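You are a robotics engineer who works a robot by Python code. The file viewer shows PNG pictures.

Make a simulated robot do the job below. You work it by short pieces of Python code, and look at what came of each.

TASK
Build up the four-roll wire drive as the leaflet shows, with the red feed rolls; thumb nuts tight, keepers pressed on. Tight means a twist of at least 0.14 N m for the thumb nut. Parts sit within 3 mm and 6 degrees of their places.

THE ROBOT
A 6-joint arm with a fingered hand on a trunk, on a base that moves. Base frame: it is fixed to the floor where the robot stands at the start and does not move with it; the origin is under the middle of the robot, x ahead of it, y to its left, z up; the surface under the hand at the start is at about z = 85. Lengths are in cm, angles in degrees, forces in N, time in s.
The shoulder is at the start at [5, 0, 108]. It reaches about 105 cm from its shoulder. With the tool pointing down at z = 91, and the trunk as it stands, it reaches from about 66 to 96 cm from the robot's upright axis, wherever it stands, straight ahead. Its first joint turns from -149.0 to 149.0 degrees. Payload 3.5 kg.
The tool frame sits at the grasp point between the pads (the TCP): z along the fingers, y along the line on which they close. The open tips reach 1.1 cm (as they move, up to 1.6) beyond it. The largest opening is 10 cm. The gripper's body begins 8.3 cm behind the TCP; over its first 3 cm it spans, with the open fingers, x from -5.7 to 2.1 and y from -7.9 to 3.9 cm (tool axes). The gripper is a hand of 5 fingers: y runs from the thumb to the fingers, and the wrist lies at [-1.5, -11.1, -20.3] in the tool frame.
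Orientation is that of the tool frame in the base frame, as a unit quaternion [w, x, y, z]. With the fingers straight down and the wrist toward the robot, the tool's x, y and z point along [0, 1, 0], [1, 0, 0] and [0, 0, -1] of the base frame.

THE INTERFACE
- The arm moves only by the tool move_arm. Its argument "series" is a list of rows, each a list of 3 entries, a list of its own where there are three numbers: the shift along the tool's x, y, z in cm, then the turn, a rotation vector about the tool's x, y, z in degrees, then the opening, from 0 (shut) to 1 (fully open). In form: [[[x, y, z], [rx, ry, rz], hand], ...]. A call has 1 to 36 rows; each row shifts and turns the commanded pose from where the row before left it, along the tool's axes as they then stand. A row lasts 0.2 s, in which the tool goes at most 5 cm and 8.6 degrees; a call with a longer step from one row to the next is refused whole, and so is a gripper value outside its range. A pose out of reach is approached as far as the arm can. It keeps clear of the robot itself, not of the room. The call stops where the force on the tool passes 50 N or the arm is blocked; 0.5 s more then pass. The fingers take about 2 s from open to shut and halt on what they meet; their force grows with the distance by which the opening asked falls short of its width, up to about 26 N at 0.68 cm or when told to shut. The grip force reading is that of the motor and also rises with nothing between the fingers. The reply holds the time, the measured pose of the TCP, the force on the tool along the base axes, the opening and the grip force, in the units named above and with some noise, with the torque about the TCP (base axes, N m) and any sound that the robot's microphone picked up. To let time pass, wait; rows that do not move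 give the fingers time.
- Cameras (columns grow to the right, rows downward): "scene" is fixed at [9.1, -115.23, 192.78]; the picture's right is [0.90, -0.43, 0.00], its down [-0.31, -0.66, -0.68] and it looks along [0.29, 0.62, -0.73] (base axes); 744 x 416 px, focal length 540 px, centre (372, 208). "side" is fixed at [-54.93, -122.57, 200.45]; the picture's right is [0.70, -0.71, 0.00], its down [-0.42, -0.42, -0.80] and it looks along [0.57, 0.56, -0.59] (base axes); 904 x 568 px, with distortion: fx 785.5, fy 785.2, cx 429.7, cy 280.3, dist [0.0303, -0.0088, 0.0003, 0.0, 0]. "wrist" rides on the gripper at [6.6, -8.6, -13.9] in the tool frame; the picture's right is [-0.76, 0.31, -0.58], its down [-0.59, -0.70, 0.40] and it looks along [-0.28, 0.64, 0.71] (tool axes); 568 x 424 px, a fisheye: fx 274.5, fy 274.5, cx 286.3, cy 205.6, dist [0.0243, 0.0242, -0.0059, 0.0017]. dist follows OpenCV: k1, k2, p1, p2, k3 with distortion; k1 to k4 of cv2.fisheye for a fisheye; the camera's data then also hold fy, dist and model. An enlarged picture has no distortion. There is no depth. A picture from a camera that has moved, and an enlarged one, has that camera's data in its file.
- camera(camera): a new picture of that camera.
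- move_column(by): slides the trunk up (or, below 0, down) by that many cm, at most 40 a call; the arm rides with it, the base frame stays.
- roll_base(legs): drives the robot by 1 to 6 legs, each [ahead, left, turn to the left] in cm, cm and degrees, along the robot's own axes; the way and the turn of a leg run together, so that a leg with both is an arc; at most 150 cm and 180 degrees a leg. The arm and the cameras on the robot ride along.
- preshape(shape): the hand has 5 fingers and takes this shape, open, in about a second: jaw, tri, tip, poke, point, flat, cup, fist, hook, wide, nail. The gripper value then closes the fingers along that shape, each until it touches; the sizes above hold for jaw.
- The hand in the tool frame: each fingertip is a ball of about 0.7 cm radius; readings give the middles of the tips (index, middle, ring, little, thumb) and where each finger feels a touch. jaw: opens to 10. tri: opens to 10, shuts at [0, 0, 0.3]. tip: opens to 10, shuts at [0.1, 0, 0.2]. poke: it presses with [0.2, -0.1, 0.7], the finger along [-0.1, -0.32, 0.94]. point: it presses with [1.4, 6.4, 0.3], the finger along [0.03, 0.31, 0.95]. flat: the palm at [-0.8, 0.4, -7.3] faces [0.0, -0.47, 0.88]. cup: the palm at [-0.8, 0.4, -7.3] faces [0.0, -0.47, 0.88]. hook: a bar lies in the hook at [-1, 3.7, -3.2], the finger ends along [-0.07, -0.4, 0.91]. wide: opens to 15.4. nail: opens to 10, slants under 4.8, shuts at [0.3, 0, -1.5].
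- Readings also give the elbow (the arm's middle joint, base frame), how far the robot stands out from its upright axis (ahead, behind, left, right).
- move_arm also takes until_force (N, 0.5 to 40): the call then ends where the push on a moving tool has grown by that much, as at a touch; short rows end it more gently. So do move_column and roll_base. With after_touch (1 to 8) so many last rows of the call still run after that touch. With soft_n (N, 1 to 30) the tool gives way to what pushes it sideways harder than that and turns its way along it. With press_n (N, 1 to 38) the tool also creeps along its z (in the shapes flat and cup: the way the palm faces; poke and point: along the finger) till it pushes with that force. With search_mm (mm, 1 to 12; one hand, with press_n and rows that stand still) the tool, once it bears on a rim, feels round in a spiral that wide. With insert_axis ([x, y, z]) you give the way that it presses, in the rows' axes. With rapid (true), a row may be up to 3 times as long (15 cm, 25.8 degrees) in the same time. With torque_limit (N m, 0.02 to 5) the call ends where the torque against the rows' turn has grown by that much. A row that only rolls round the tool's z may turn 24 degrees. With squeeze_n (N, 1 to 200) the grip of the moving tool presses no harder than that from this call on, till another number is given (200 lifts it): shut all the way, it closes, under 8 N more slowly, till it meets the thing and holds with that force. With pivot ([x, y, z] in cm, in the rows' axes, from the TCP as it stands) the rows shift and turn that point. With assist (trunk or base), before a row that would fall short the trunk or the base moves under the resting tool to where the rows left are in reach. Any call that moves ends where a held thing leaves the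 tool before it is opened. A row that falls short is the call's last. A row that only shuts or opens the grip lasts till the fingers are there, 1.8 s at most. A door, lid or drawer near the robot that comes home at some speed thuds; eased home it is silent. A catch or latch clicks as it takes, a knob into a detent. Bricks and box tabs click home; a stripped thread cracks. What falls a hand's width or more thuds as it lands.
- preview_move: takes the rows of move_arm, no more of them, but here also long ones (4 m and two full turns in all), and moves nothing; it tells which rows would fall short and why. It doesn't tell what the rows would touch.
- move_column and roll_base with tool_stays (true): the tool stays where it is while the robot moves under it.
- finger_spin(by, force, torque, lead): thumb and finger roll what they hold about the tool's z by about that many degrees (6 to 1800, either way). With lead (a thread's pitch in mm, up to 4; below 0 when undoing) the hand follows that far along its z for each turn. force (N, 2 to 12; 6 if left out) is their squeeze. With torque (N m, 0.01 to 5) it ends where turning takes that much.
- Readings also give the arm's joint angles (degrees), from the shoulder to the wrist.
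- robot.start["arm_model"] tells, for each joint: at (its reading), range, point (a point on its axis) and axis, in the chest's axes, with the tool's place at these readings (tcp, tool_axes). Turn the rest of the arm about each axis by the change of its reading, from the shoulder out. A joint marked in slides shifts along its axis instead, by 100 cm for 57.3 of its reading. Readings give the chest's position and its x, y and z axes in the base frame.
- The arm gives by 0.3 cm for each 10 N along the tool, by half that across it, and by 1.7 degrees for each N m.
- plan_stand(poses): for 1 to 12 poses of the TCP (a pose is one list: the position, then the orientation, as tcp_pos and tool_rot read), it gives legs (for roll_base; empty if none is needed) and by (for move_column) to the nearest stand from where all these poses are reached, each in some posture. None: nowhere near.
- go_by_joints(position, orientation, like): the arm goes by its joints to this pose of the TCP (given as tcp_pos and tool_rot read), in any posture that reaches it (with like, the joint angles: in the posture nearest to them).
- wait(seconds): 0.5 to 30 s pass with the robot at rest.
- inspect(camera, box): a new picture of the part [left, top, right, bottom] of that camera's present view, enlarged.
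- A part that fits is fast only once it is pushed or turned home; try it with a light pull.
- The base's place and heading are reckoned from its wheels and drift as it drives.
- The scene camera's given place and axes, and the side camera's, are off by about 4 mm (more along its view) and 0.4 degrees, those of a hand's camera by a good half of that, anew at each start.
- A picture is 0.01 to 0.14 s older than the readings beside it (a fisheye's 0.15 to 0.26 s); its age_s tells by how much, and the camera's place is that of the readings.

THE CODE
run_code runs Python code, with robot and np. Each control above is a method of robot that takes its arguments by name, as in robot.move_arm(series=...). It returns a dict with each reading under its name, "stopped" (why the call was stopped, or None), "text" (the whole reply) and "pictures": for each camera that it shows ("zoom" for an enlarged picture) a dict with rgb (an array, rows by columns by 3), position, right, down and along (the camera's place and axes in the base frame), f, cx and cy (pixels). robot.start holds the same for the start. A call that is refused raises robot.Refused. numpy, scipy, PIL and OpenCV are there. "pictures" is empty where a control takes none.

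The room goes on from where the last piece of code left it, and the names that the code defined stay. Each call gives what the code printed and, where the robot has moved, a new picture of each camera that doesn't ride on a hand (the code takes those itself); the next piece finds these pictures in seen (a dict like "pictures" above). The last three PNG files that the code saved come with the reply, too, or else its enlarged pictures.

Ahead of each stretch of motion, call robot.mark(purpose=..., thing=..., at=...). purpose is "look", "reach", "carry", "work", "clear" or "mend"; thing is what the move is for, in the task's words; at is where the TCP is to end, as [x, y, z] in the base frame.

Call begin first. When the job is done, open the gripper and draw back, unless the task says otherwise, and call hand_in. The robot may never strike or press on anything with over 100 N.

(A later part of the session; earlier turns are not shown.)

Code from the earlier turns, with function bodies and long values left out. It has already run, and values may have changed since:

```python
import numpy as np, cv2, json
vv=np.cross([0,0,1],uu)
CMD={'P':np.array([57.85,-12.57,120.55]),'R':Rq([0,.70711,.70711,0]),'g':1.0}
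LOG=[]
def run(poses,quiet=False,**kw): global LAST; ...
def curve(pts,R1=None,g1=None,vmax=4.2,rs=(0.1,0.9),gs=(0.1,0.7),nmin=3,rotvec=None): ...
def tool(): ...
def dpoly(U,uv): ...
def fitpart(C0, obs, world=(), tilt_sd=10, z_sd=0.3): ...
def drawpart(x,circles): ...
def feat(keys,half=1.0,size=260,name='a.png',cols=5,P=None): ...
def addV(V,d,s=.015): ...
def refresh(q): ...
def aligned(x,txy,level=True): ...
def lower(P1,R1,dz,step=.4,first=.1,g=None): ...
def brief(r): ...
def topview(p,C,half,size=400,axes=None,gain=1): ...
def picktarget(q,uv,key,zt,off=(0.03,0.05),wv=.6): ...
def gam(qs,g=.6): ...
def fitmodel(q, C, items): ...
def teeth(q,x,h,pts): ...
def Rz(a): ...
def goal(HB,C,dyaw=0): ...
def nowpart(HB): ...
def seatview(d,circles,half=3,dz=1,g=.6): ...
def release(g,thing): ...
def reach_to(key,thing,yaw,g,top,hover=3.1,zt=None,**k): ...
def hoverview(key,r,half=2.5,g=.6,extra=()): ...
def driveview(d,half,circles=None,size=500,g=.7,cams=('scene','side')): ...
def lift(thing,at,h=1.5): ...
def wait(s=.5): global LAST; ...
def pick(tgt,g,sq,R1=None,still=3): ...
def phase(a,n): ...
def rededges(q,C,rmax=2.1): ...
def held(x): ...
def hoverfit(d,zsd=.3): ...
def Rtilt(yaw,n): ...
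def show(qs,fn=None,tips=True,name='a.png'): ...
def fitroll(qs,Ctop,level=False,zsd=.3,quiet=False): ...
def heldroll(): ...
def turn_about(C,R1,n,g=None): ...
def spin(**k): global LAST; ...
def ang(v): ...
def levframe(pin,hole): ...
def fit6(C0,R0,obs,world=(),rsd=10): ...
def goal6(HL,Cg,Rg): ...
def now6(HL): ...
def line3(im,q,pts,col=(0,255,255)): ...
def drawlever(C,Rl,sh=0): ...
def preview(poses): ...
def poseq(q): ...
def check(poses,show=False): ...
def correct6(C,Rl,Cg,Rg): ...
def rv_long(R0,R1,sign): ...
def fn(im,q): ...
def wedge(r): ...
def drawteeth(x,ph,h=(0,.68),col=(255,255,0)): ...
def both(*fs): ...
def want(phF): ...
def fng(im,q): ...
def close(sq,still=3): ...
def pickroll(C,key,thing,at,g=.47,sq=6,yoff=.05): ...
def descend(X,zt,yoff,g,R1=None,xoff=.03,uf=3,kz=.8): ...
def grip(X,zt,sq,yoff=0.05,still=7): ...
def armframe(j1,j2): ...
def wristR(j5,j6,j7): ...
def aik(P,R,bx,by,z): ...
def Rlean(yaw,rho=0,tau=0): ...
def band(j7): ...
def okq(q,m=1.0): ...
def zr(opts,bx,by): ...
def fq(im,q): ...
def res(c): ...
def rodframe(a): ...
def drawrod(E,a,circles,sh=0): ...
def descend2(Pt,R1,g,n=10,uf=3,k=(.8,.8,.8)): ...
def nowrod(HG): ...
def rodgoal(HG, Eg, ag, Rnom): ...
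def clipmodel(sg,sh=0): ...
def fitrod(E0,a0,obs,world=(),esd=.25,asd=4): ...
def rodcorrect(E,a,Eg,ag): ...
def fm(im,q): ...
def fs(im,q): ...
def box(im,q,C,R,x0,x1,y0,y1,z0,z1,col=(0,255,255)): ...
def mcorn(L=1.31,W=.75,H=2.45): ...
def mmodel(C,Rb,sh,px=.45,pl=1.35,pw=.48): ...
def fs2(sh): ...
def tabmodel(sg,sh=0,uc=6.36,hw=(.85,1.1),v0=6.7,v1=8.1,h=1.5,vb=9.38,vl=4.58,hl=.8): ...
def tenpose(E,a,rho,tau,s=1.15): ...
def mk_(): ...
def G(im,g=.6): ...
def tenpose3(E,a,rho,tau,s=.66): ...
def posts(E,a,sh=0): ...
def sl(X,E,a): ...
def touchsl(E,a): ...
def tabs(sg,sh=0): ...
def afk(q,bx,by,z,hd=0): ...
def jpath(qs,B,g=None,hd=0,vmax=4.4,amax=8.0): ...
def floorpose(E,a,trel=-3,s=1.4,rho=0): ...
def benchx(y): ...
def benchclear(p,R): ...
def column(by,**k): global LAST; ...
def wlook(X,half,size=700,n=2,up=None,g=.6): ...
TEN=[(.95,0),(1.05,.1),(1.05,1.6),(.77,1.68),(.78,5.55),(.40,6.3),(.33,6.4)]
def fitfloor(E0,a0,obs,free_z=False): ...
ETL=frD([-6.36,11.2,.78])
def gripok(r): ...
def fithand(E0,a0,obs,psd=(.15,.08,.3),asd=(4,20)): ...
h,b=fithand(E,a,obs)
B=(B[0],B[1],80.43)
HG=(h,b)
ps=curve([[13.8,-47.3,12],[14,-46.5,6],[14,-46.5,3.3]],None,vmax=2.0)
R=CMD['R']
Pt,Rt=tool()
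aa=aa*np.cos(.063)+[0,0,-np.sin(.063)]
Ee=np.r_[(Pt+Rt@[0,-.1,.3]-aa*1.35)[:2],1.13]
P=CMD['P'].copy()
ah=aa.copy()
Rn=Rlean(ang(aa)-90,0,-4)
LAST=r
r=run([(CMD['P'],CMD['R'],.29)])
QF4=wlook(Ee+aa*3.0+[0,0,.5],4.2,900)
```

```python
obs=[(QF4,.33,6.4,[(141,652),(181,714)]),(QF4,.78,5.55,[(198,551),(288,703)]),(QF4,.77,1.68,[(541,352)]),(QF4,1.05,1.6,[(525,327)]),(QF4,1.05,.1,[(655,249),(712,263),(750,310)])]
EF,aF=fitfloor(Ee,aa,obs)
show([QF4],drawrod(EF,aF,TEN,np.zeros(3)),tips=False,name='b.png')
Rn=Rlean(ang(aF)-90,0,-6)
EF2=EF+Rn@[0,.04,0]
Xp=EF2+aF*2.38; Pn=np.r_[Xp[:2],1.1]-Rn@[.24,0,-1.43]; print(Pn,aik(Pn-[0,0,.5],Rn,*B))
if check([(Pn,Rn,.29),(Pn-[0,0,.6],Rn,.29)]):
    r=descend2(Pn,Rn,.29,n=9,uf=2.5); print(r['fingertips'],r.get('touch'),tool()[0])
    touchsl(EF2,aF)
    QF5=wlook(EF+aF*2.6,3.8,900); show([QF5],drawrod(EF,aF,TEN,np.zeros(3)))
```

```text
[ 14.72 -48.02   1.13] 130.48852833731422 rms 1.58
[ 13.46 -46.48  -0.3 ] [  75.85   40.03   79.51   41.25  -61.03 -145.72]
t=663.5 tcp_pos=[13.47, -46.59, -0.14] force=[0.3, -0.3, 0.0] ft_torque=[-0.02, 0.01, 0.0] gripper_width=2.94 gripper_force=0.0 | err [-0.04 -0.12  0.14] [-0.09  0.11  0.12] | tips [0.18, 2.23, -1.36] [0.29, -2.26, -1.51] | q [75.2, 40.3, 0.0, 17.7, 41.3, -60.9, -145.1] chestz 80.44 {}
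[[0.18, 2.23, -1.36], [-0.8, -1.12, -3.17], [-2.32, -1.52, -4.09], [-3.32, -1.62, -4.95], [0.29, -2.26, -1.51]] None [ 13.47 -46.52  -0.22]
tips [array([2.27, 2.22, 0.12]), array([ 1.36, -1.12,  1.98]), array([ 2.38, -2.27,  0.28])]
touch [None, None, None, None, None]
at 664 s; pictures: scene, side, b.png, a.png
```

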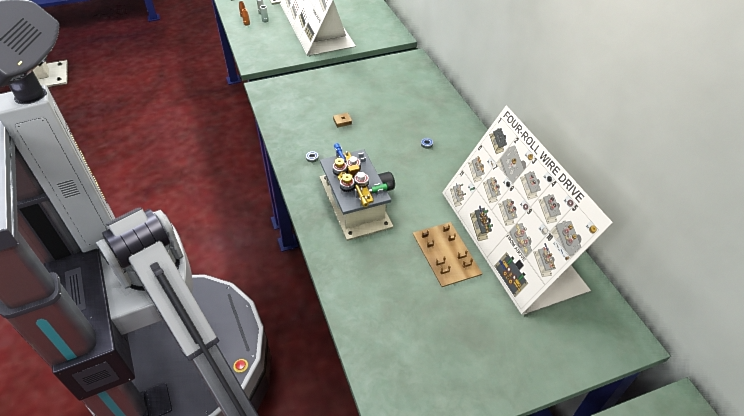

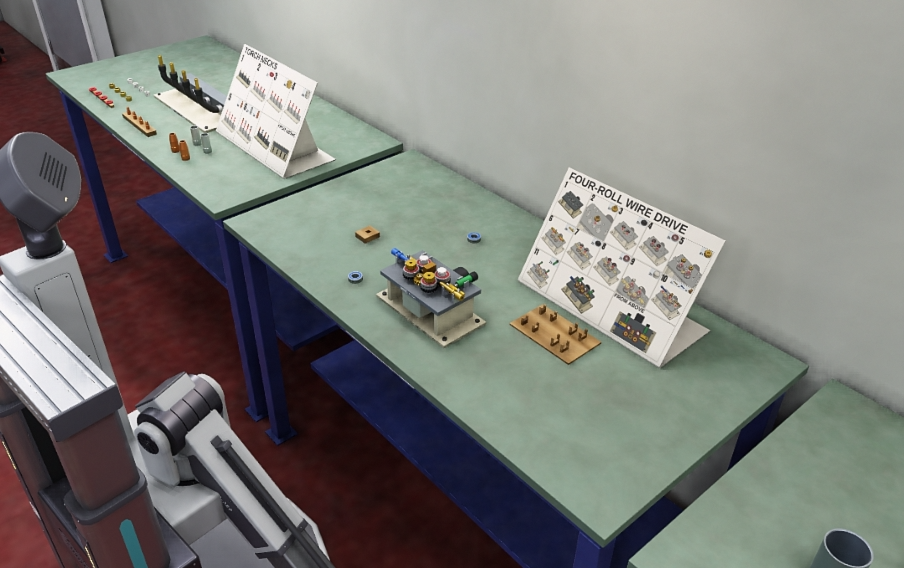

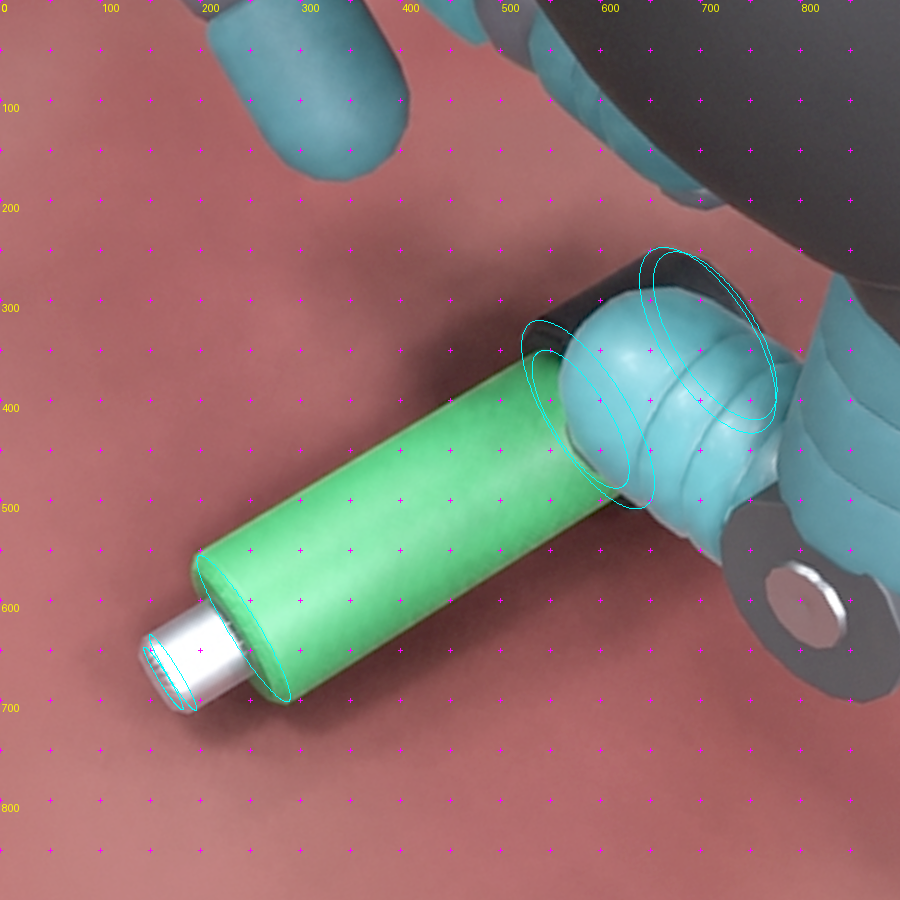

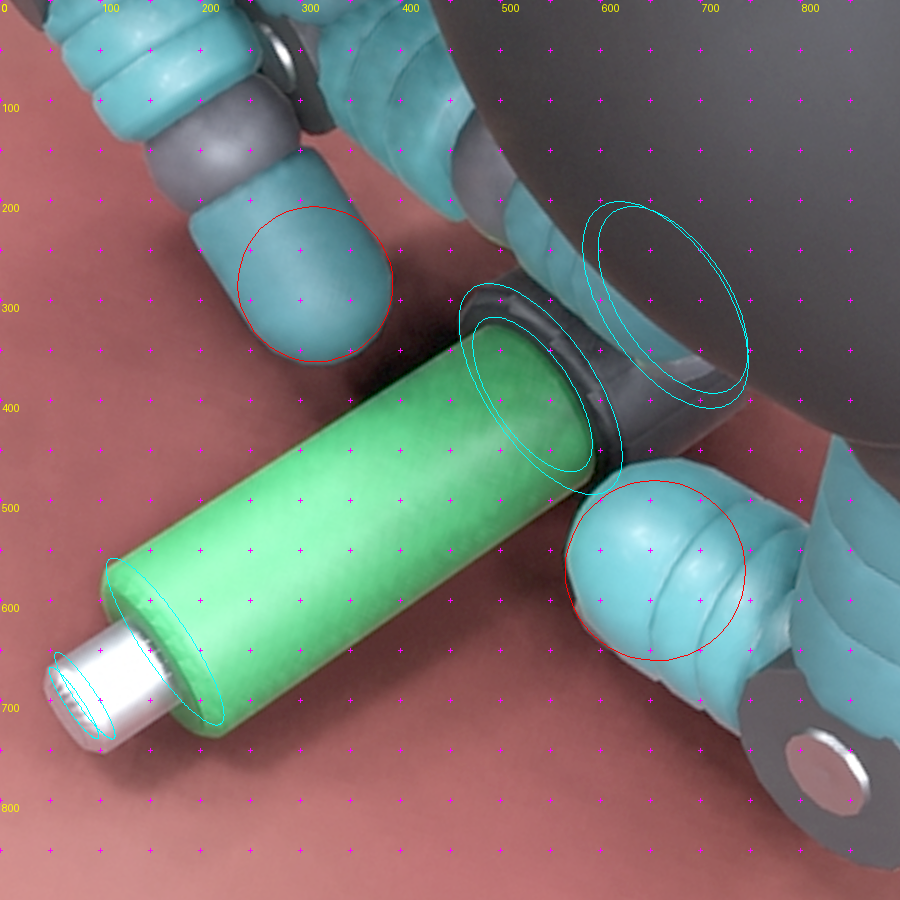

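```python
P=CMD['P'].copy(); R=CMD['R']; ah=aF.copy(); ah[2]=0
Pa=P+ah*.1
r=run([(Pa+[0,0,-z],R,.29) for z in (.12,.25,.38,.5,.62,.74)],until_force=2.5); print(r['fingertips'],r.get('touch'),tool()[0])
touchsl(EF2,aF)
QF5=wlook(EF+aF*2.6,3.8,900); show([QF5],drawrod(EF,aF,TEN,np.zeros(3)))
```

```text
t=665.0 tcp_pos=[13.43, -46.35, -0.37] force=[-0.1, 0.7, 2.6] ft_torque=[-0.05, -0.01, 0.0] gripper_width=2.93 gripper_force=0.1 | err [-0.01  0.05  0.65] [-0.14  0.01  0.12] | tips [0.25, 2.16, -1.36] [0.29, -2.26, -1.51] | q [75.2, 40.1, 0.0, 17.8, 41.3, -60.7, -145.3] chestz 80.44 {'stopped': "stopped in row 5: the force on the tool changed by as much as was asked; the commanded pose now lies on the row's line, as far along as the tool got", 'touch': [None, [-0.88, 0.25, -2.51], None, None, None]}
[[0.25, 2.16, -1.36], [-0.79, -1.28, -3.29], [-2.32, -1.52, -4.09], [-3.32, -1.62, -4.95], [0.29, -2.26, -1.51]] [None, [-0.88, 0.25, -2.51], None, None, None] [ 13.43 -46.33  -0.4 ]
tips [array([ 2.52,  2.24, -0.05]), array([ 1.56, -1.19,  1.93]), array([ 2.56, -2.18,  0.11])]
touch [None, array([1.44, 0.34, 1.15]), None, None, None]
at 666 s; pictures: scene, side, a.png
```

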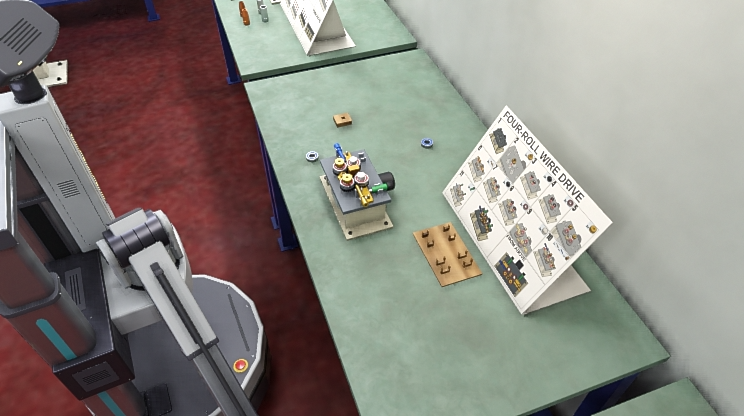

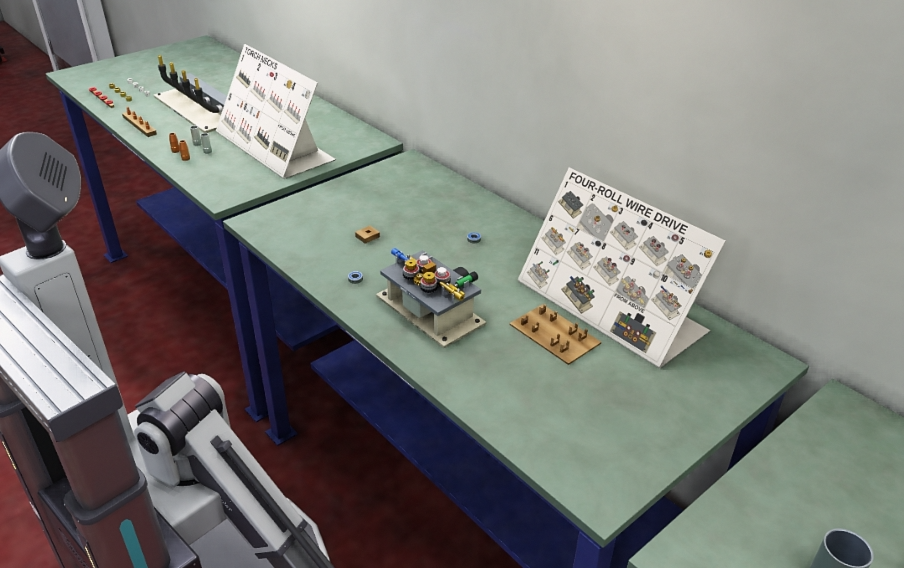

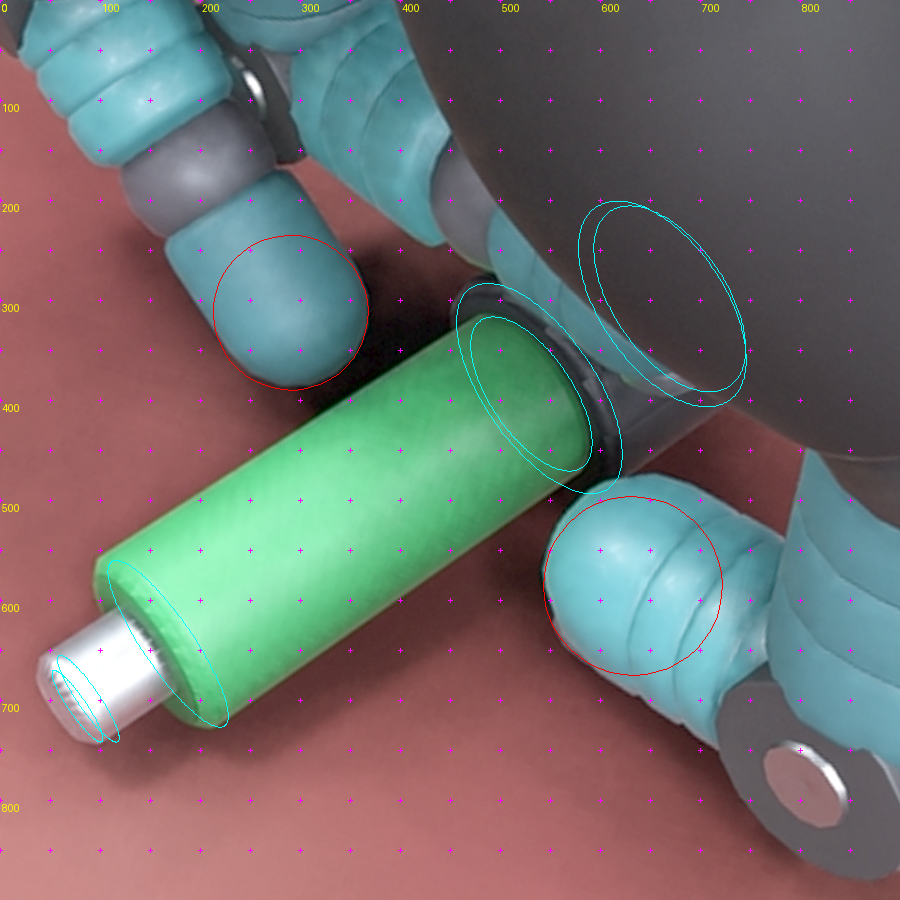

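```python
print(CMD, LAST['t'], LAST['shape'])
P2=CMD['P'].copy()
r=run([(P2,CMD['R'],0)]*6,squeeze_n=3); print(r['fingertips'],r.get('touch'),tool()[0])
touchsl(EF2,aF)
QF5=wlook(EF+aF*2.6,3.8,900); show([QF5],drawrod(EF,aF,TEN,np.zeros(3)))
```

```text
{'P': array([ 13.43, -46.35,  -0.37]), 'R': array([[-0.65,  0.76,  0.07],
       [ 0.76,  0.65, -0.08],
       [-0.1 , -0.  , -0.99]]), 'g': 0.29} 665.0 nail
t=668.0 tcp_pos=[13.43, -46.35, -0.38] force=[-0.4, 0.6, -0.1] ft_torque=[-0.03, 0.01, 0.03] gripper_width=1.1 gripper_force=3.3 | err [ 0.    0.   -0.01] [-0.09  0.11  0.12] | tips [0.36, 1.2, -1.47] [0.29, -1.38, -1.5] | q [75.2, 40.1, 0.0, 17.8, 41.3, -60.7, -145.3] chestz 80.44 {'mean force': [0.01, 0.21, 0.66], 'touch': [[0.39, 0.69, -1.47], None, None, None, [0.33, -0.78, -1.51]]}
[[0.36, 1.2, -1.47], [-0.8, -1.41, -3.97], [-2.31, -1.94, -4.77], [-3.24, -1.74, -5.57], [0.29, -1.38, -1.5]] [[0.39, 0.69, -1.47], None, None, None, [0.33, -0.78, -1.51]] [ 13.43 -46.33  -0.41]
tips [array([2.64, 1.28, 0.04]), array([ 1.57, -1.32,  2.6 ]), array([ 2.56, -1.3 ,  0.08])]
touch [array([2.66, 0.77, 0.04]), None, None, None, array([ 2.6 , -0.7 ,  0.09])]
at 668 s; pictures: scene, side, a.png
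```

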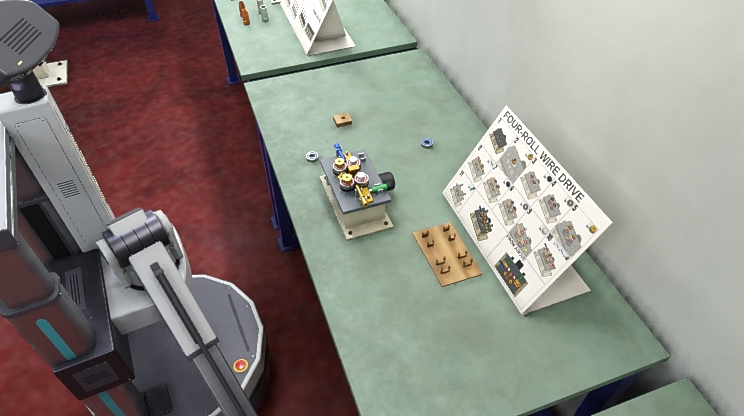

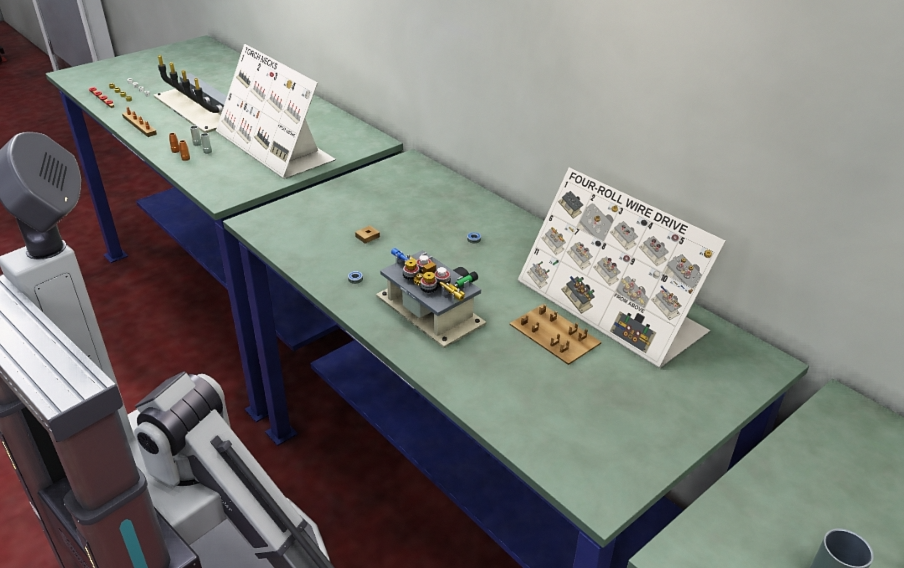

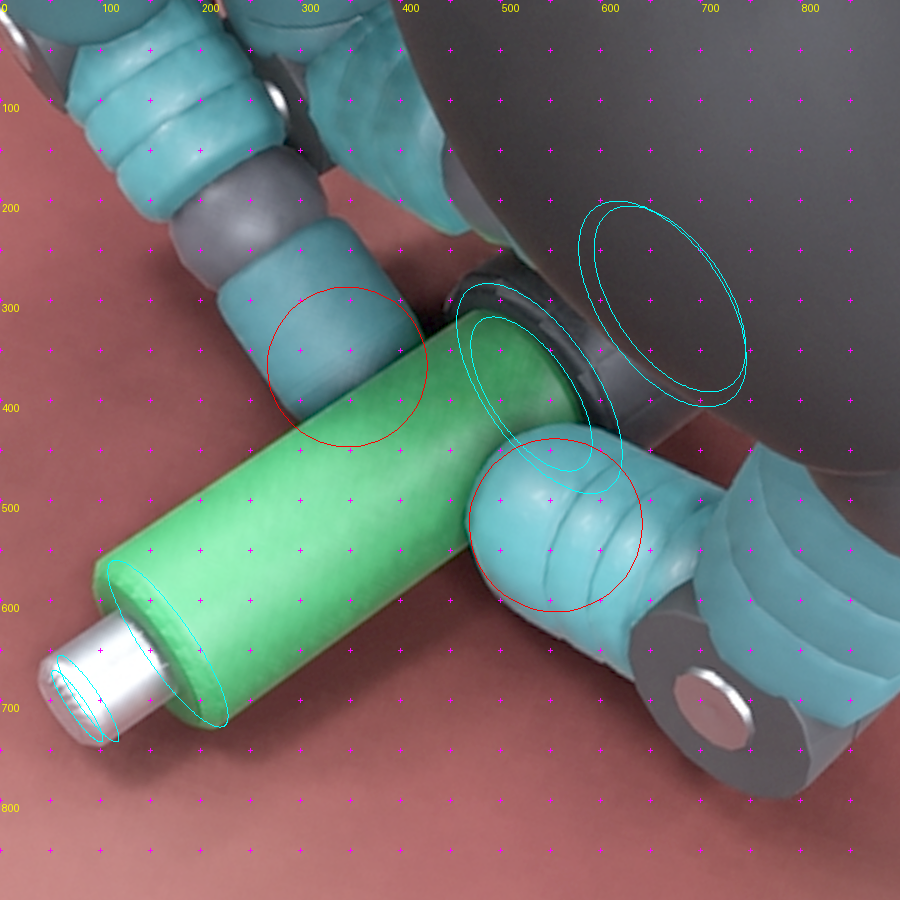

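```python
P2=CMD['P'].copy()
r=run([(P2,CMD['R'],0)]*6,press_n=5); print(r['fingertips'],r.get('touch'),tool()[0])
touchsl(EF2,aF)
QF5=wlook(EF+aF*2.6,3.8,900); show([QF5],drawrod(EF,aF,TEN,np.zeros(3)))
```

```text
t=669.5 tcp_pos=[13.46, -46.31, -0.53] force=[-1.5, 0.6, 2.9] ft_torque=[0.02, -0.02, 0.0] gripper_width=1.13 gripper_force=2.9 | err [ 0.03  0.04 -0.16] [-0.09  0.11  0.12] | tips [0.36, 1.2, -1.47] [0.34, -1.4, -1.63] | q [75.2, 40.1, 0.0, 17.9, 41.4, -60.7, -145.3] chestz 80.44 {'mean force': [-0.31, -0.1, 2.83], 'touch': [[0.42, 0.77, -1.46], None, None, None, [0.34, -0.78, -1.54]]}
[[0.36, 1.2, -1.47], [-0.8, -1.41, -3.97], [-2.31, -1.94, -4.77], [-3.24, -1.74, -5.57], [0.34, -1.4, -1.63]] [[0.42, 0.77, -1.46], None, None, None, [0.34, -0.78, -1.54]] [ 13.44 -46.33  -0.56]
tips [array([ 2.64,  1.29, -0.1 ]), array([ 1.59, -1.31,  2.45]), array([ 2.62, -1.31,  0.06])]
touch [array([ 2.7 ,  0.86, -0.11]), None, None, None, array([ 2.62, -0.69, -0.03])]
at 669 s; pictures: scene, side, a.png
```

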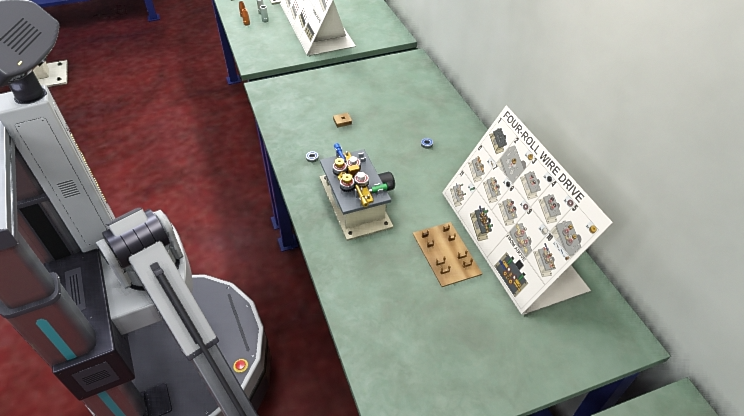

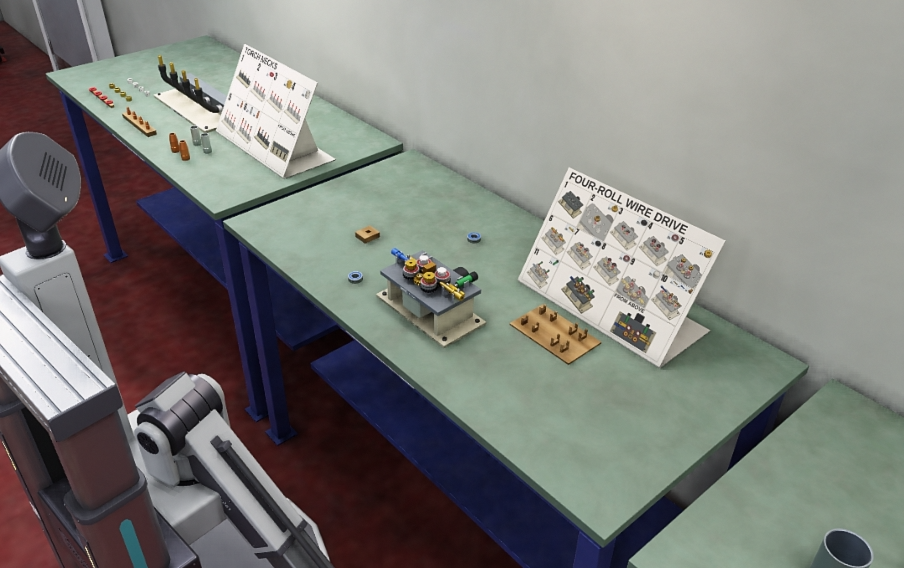

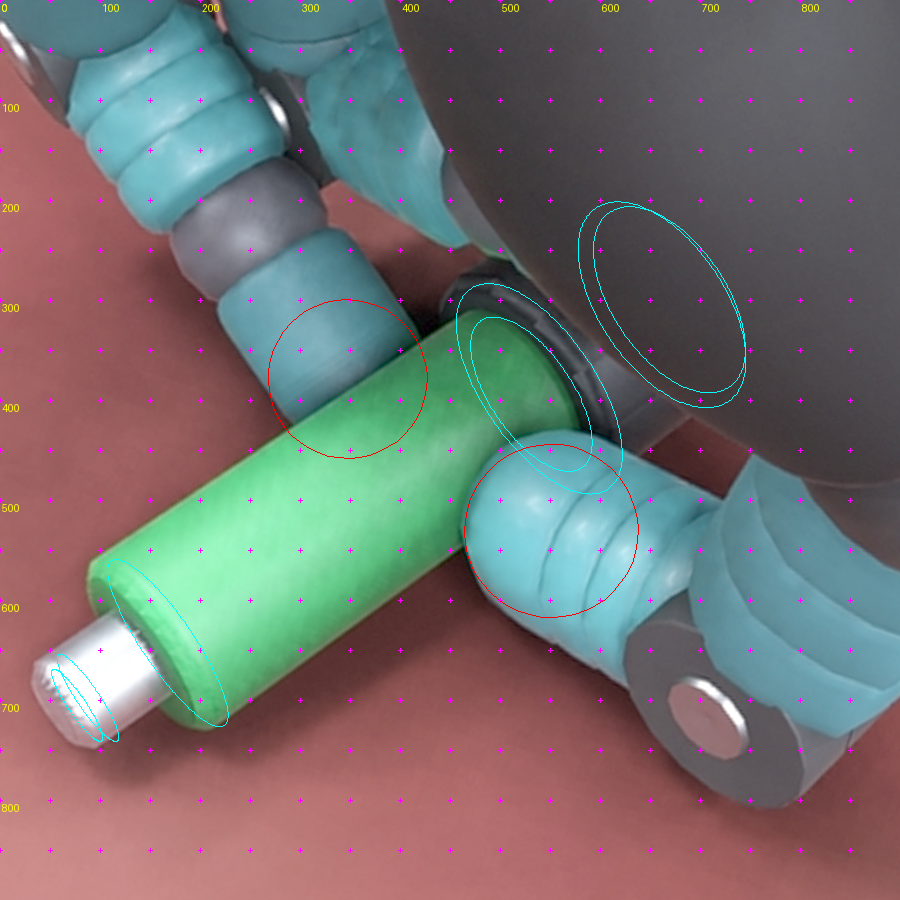

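```python
P2=CMD['P'].copy()
r=run([(P2,CMD['R'],0)]*7,press_n=7); print(r['fingertips'],r.get('touch'),tool()[0])
touchsl(EF2,aF)
QF5=wlook(EF+aF*2.6,3.8,900); show([QF5],drawrod(EF,aF,TEN,np.zeros(3)))
```

```text
t=671.1 tcp_pos=[13.54, -46.33, -0.65] force=[0.2, -0.1, 7.8] ft_torque=[0.04, 0.02, 0.0] gripper_width=1.18 gripper_force=3.1 | err [ 0.08 -0.02 -0.12] [0.01 0.06 0.13] | tips [0.47, 1.18, -1.59] [0.34, -1.4, -1.63] | q [75.2, 40.0, 0.0, 18.0, 41.4, -60.7, -145.4] chestz 80.45 {'mean force': [-0.3, 0.22, 5.49], 'touch': [[0.47, 0.78, -1.22], None, None, None, [0.32, -0.81, -1.58]]}
[[0.47, 1.18, -1.59], [-0.8, -1.41, -3.97], [-2.31, -1.94, -4.77], [-3.24, -1.74, -5.57], [0.34, -1.4, -1.63]] [[0.47, 0.78, -1.22], None, None, None, [0.32, -0.81, -1.58]] [ 13.51 -46.34  -0.69]
tips [array([ 2.71,  1.32, -0.12]), array([ 1.54, -1.27,  2.31]), array([ 2.58, -1.26, -0.07])]
touch [array([ 2.7 ,  0.92, -0.49]), None, None, None, array([ 2.56, -0.67, -0.12])]
at 671 s; pictures: scene, side, a.png
```

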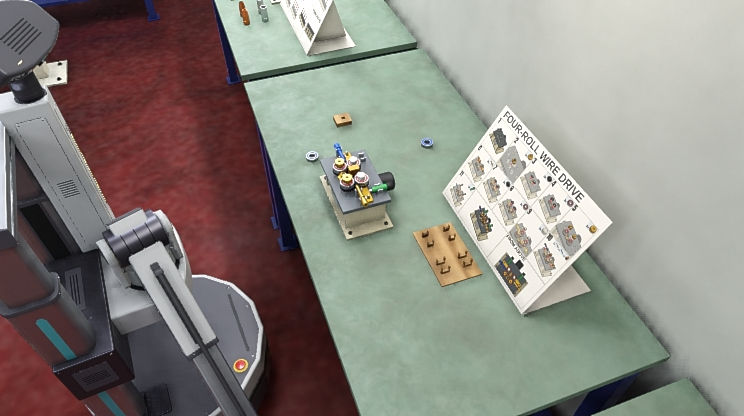

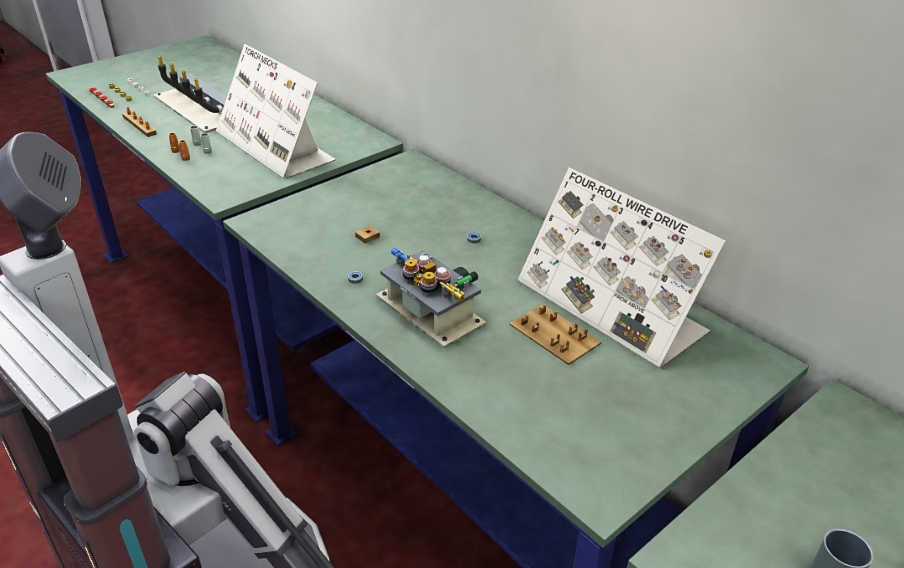

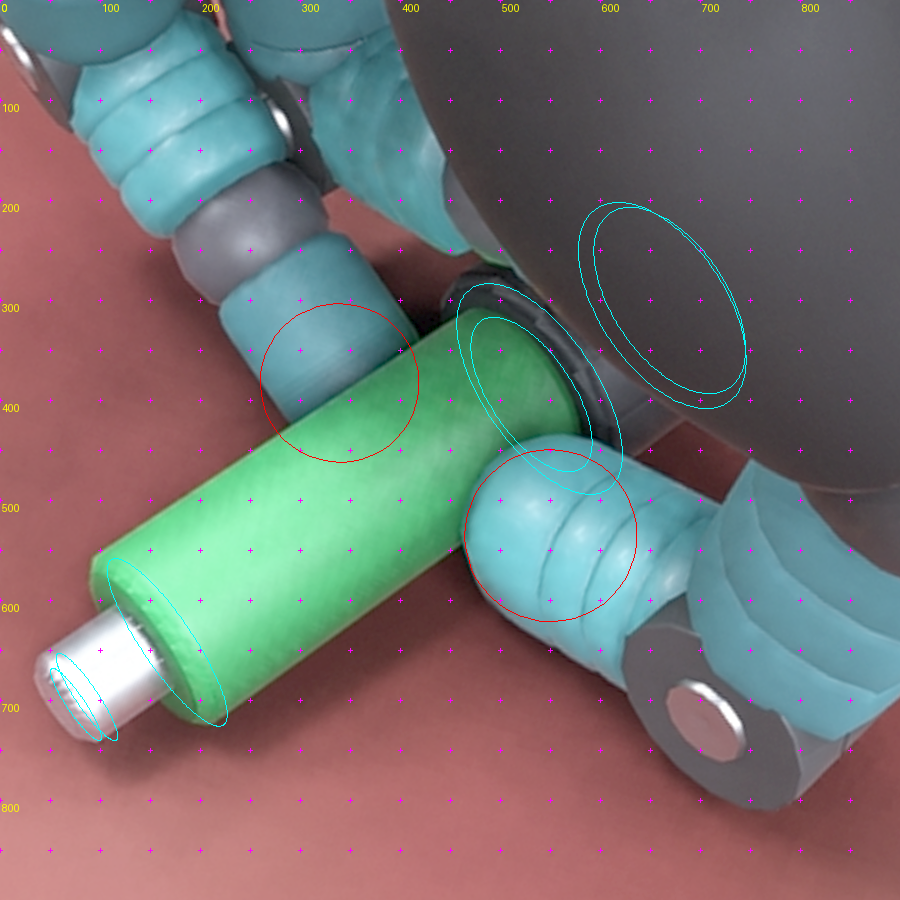

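```python
P,R=tool(); Ec=EF+aF*.14; HG=(R.T@(Ec-P),R.T@aF); print(HG)
PgL,RgL=rodgoal(HG,ETL,-vv,Rlean(ang(-vv)-90,0,-2)); print(PgL,aik(PgL,RgL,B[0],B[1],120.3))
P2=CMD['P'].copy(); R2=CMD['R']
r=run([(P2,R2,0)]*4,squeeze_n=5.5); print(r['fingertips'],r.get('touch'))
robot.mark(purpose='carry',thing='tension unit',at=[float(v) for v in np.round(PgL,1)])
r=run([(P2+[0,0,z],R2,0) for z in (.12,.4,.85,1.4,1.9,2.3,2.5,2.5,2.5)]); print(r['fingertips'],r.get('touch'))
E,a=nowrod(HG); touchsl(E,a)
QF4=wlook(E+a*3.2,4.2,900); show([QF4],drawrod(E,a,TEN,np.zeros(3)),tips=False)
```

```text
(array([-2.1 , -0.18, -1.6 ]), array([ 1.  ,  0.  , -0.04]))
[ 55.73 -14.73  93.01] [  19.36   84.08   67.41   36.35  -91.77 -106.31]
t=672.1 tcp_pos=[13.55, -46.34, -0.65] force=[-0.2, -0.3, 8.3] ft_torque=[0.05, 0.02, -0.02] gripper_width=1.12 gripper_force=5.2 | err [ 0.01 -0.01  0.  ] [0.01 0.06 0.13] | tips [0.47, 1.18, -1.59] [0.33, -1.27, -1.59] | q [75.2, 40.0, 0.0, 18.0, 41.4, -60.7, -145.3] chestz 80.44 {'mean force': [0.04, 0.16, 7.41], 'touch': [[0.56, 0.8, -1.25], None, None, None, [0.33, -0.86, -1.62]]}
[[0.47, 1.18, -1.59], [-0.85, -1.45, -4.68], [-2.32, -1.87, -5.23], [-3.21, -1.74, -6.14], [0.33, -1.27, -1.59]] [[0.56, 0.8, -1.25], None, None, None, [0.33, -0.86, -1.62]]
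t=674.0 tcp_pos=[13.57, -46.41, 1.5] force=[0.2, 0.4, -1.0] ft_torque=[0.0, -0.01, 0.01] gripper_width=0.97 gripper_force=5.4 | err [ 0.03 -0.08 -0.35] [-0.14  0.01  0.12] | tips [0.34, 1.23, -1.43] [0.27, -1.29, -1.49] | q [75.2, 41.1, 0.0, 17.0, 41.0, -61.4, -144.6] chestz 80.44 {'mean force': [0.07, 0.2, -0.22], 'touch': [[0.42, 0.77, -1.55], None, None, None, [0.27, -0.73, -1.45]]}
[[0.34, 1.23, -1.43], [-0.88, -1.5, -4.82], [-2.28, -1.9, -5.49], [-3.21, -1.74, -6.14], [0.27, -1.29, -1.49]] [[0.42, 0.77, -1.55], None, None, None, [0.27, -0.73, -1.45]]
tips [array([ 2.44,  1.41, -0.28]), array([ 1.36, -1.31,  3.17]), array([ 2.37, -1.11, -0.21])]
touch [array([ 2.52,  0.95, -0.16]), None, None, None, array([ 2.36, -0.55, -0.25])]
at 674 s; pictures: scene, side, a.png
```

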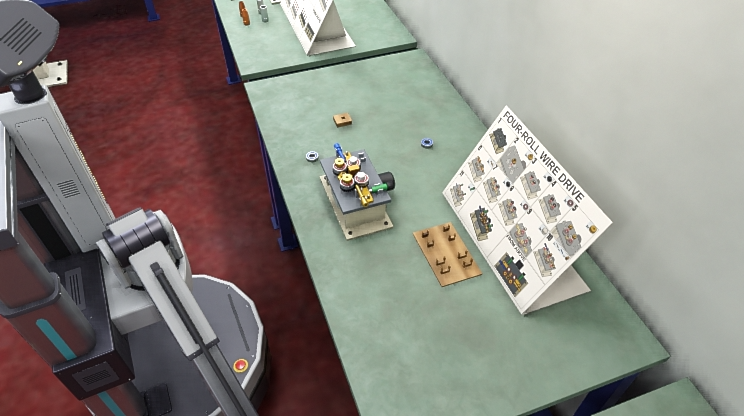

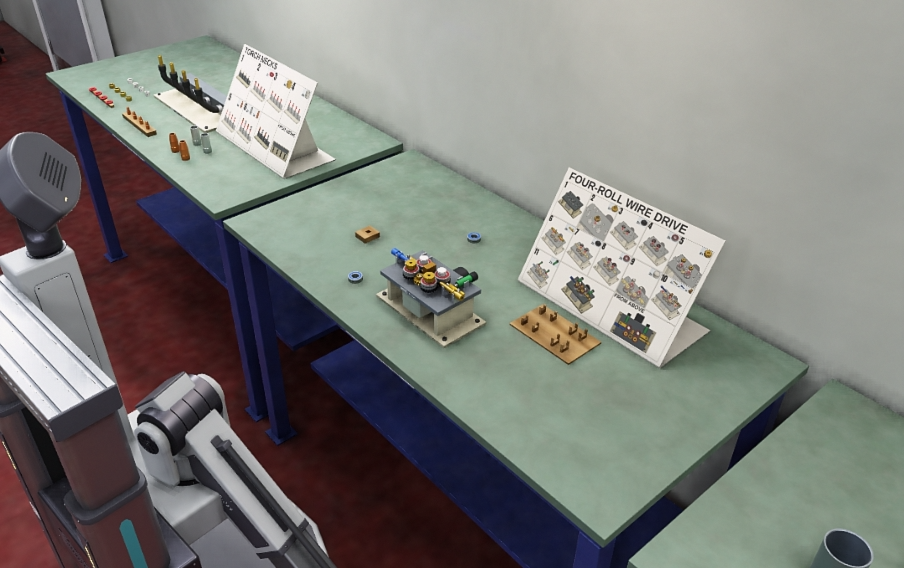

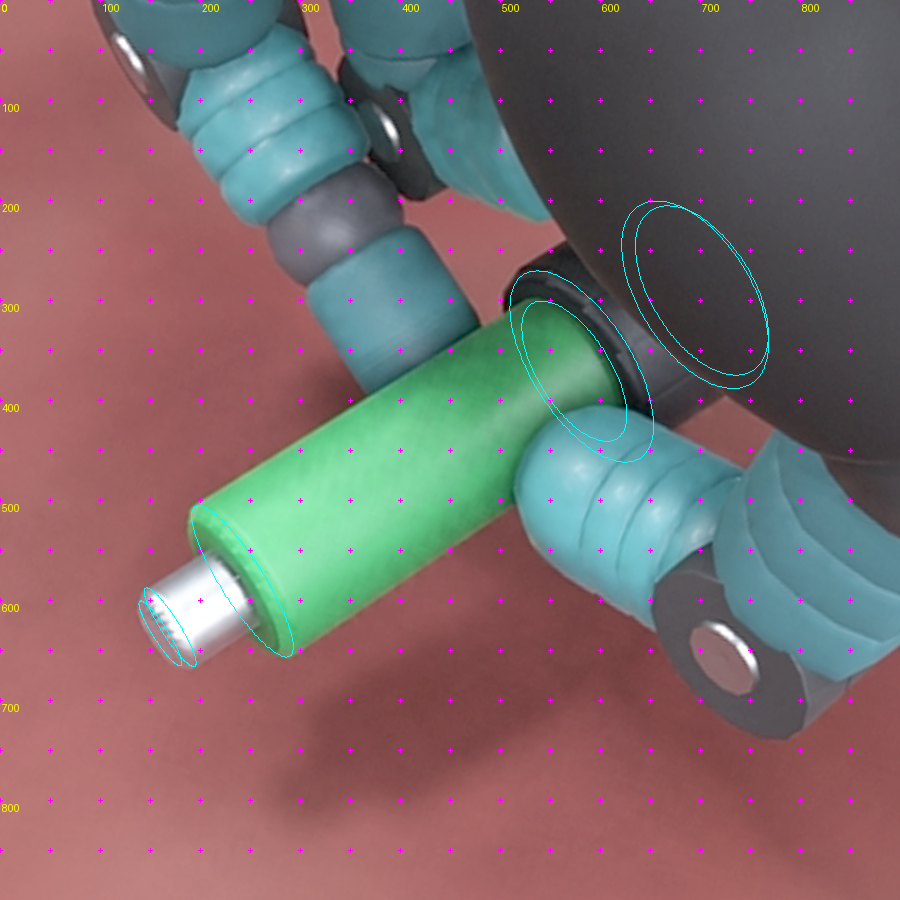

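```python
obs=[(QF4,.33,6.4,[(141,603),(183,667)]),(QF4,.78,5.55,[(193,508),(294,655)]),(QF4,.77,1.68,[(528,300),(560,303),(600,345),(620,390)]),(QF4,1.05,1.6,[(505,297),(525,266)])]
P,R=tool(); E0_=P+R@(HG[0]+[0,.16,.16])
h,b=fithand(E0_,a,obs,psd=(.15,.05,.1),asd=(3,4)); HG=(h,b)
def handview(name='a.png'):
    E,a=nowrod(HG); q=wlook(E+a*3.2,4.2,800,up=-tool()[1][:,2]); show([q],drawrod(E,a,TEN,np.zeros(3)),tips=False,name=name); return q
handview('b.png')
r=column(10,until_force=8); print(r['fingertips'],r.get('touch'))
handview();
```

```text
end [-2.13 -0.06 -1.61] axis [ 1.   -0.01 -0.03] yaw -0.8 pitch down -1.9 axis at middle/thumb/index [-1.65 -0.07 -1.62] [-0.78 -0.08 -1.65] [ 0.09 -0.1  -1.68] rms 0.75
t=680.7 tcp_pos=[13.53, -46.26, 11.44] force=[0.3, -0.4, -0.8] ft_torque=[0.03, -0.01, 0.02] gripper_width=0.93 gripper_force=5.5 | err [-0.01  0.07 -0.41] [-0.14  0.01  0.12] | tips [0.35, 1.2, -1.49] [0.28, -1.35, -1.53] | q [75.2, 41.1, 0.0, 17.0, 41.0, -61.4, -144.6] chestz 90.36 {'touch': [[0.43, 0.68, -1.54], None, None, None, [0.3, -0.82, -1.54]]}
[[0.35, 1.2, -1.49], [-0.88, -1.5, -4.82], [-2.28, -1.9, -5.49], [-3.21, -1.74, -6.14], [0.28, -1.35, -1.53]] [[0.43, 0.68, -1.54], None, None, None, [0.3, -0.82, -1.54]]
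at 681 s; pictures: scene, side, b.png, a.png
```

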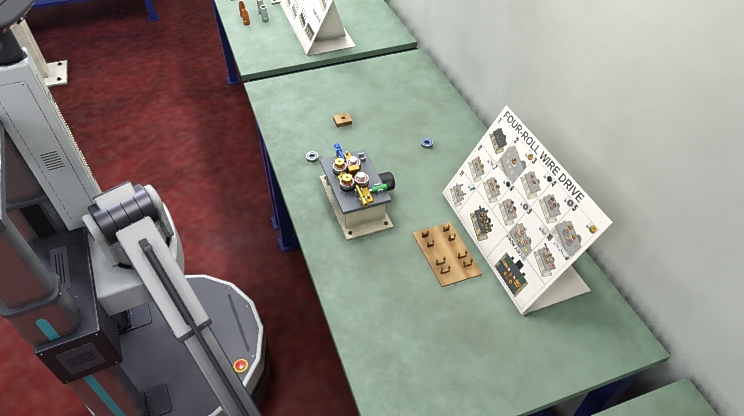

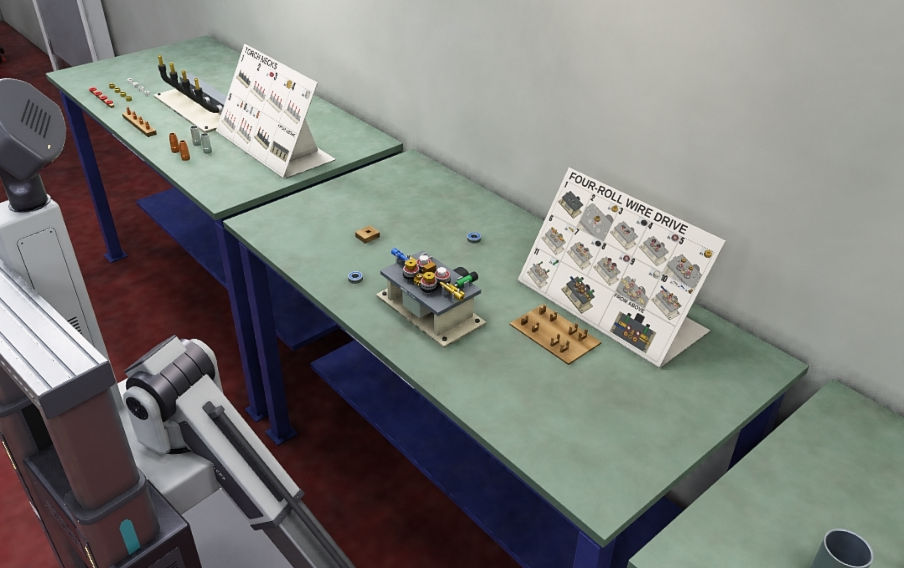

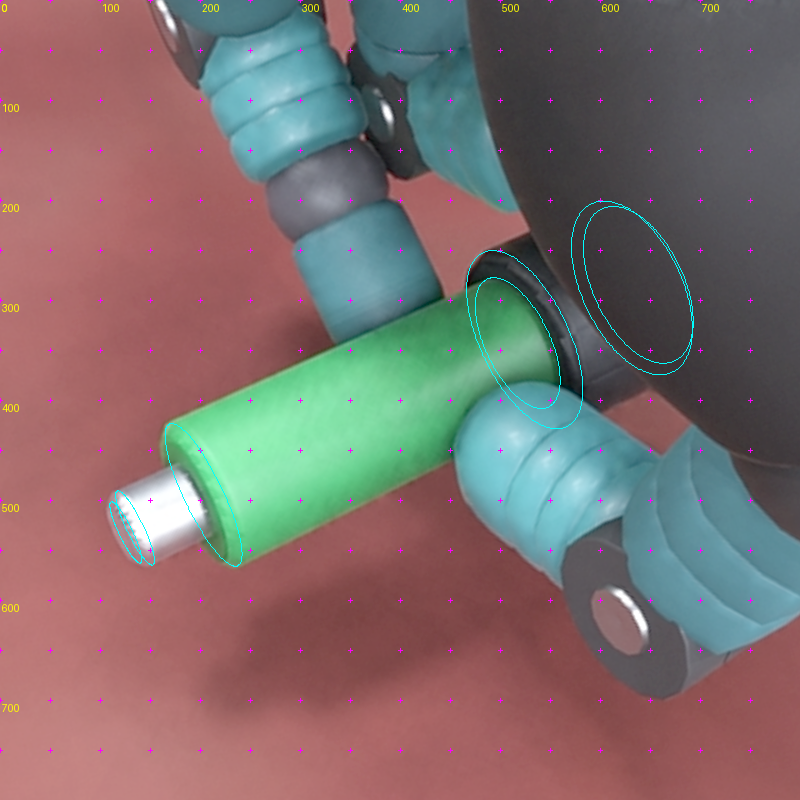

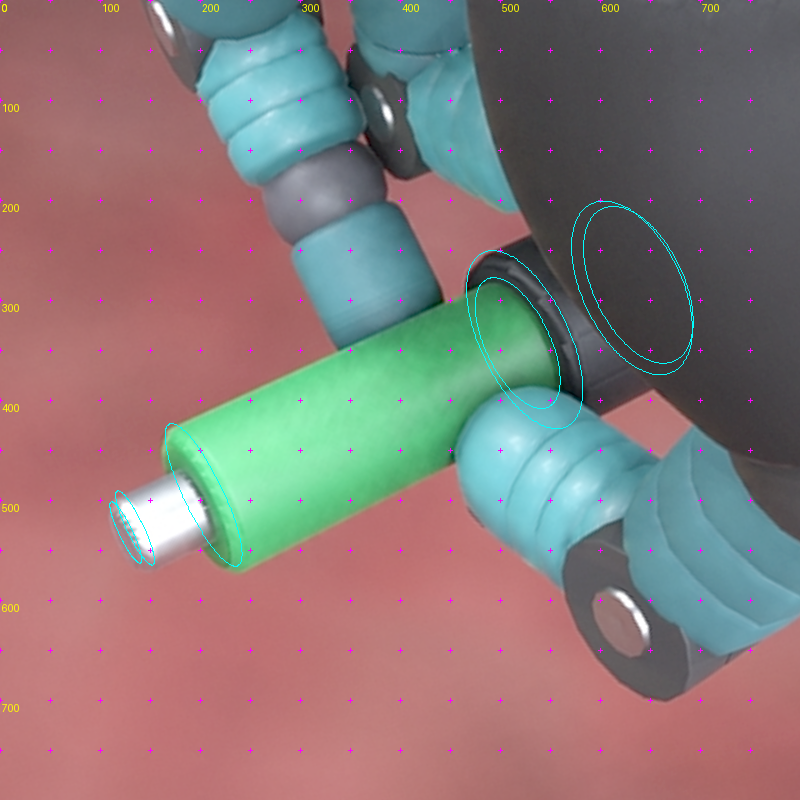

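```python
r=column(30,until_force=8); print(r['fingertips'],r.get('touch'))
B=(B[0],B[1],LAST['chest position'][2]); print(B)
handview();
```

```text
t=699.9 tcp_pos=[13.46, -46.37, 41.61] force=[-0.5, 0.3, -0.4] ft_torque=[-0.01, -0.03, 0.02] gripper_width=0.98 gripper_force=5.2 | err [-0.08 -0.04 -0.24] [-0.09  0.11  0.12] | tips [0.35, 1.2, -1.49] [0.28, -1.35, -1.53] | q [75.1, 41.2, 0.0, 16.9, 41.0, -61.5, -144.4] chestz 120.29 {'touch': [[0.39, 0.68, -1.48], None, None, None, [0.27, -0.8, -1.51]]}
[[0.35, 1.2, -1.49], [-0.88, -1.5, -4.82], [-2.28, -1.9, -5.49], [-3.21, -1.74, -6.14], [0.28, -1.35, -1.53]] [[0.39, 0.68, -1.48], None, None, None, [0.27, -0.8, -1.51]]
(-12.96, -3.64, 120.29)
at 700 s; pictures: scene, side, a.png
```

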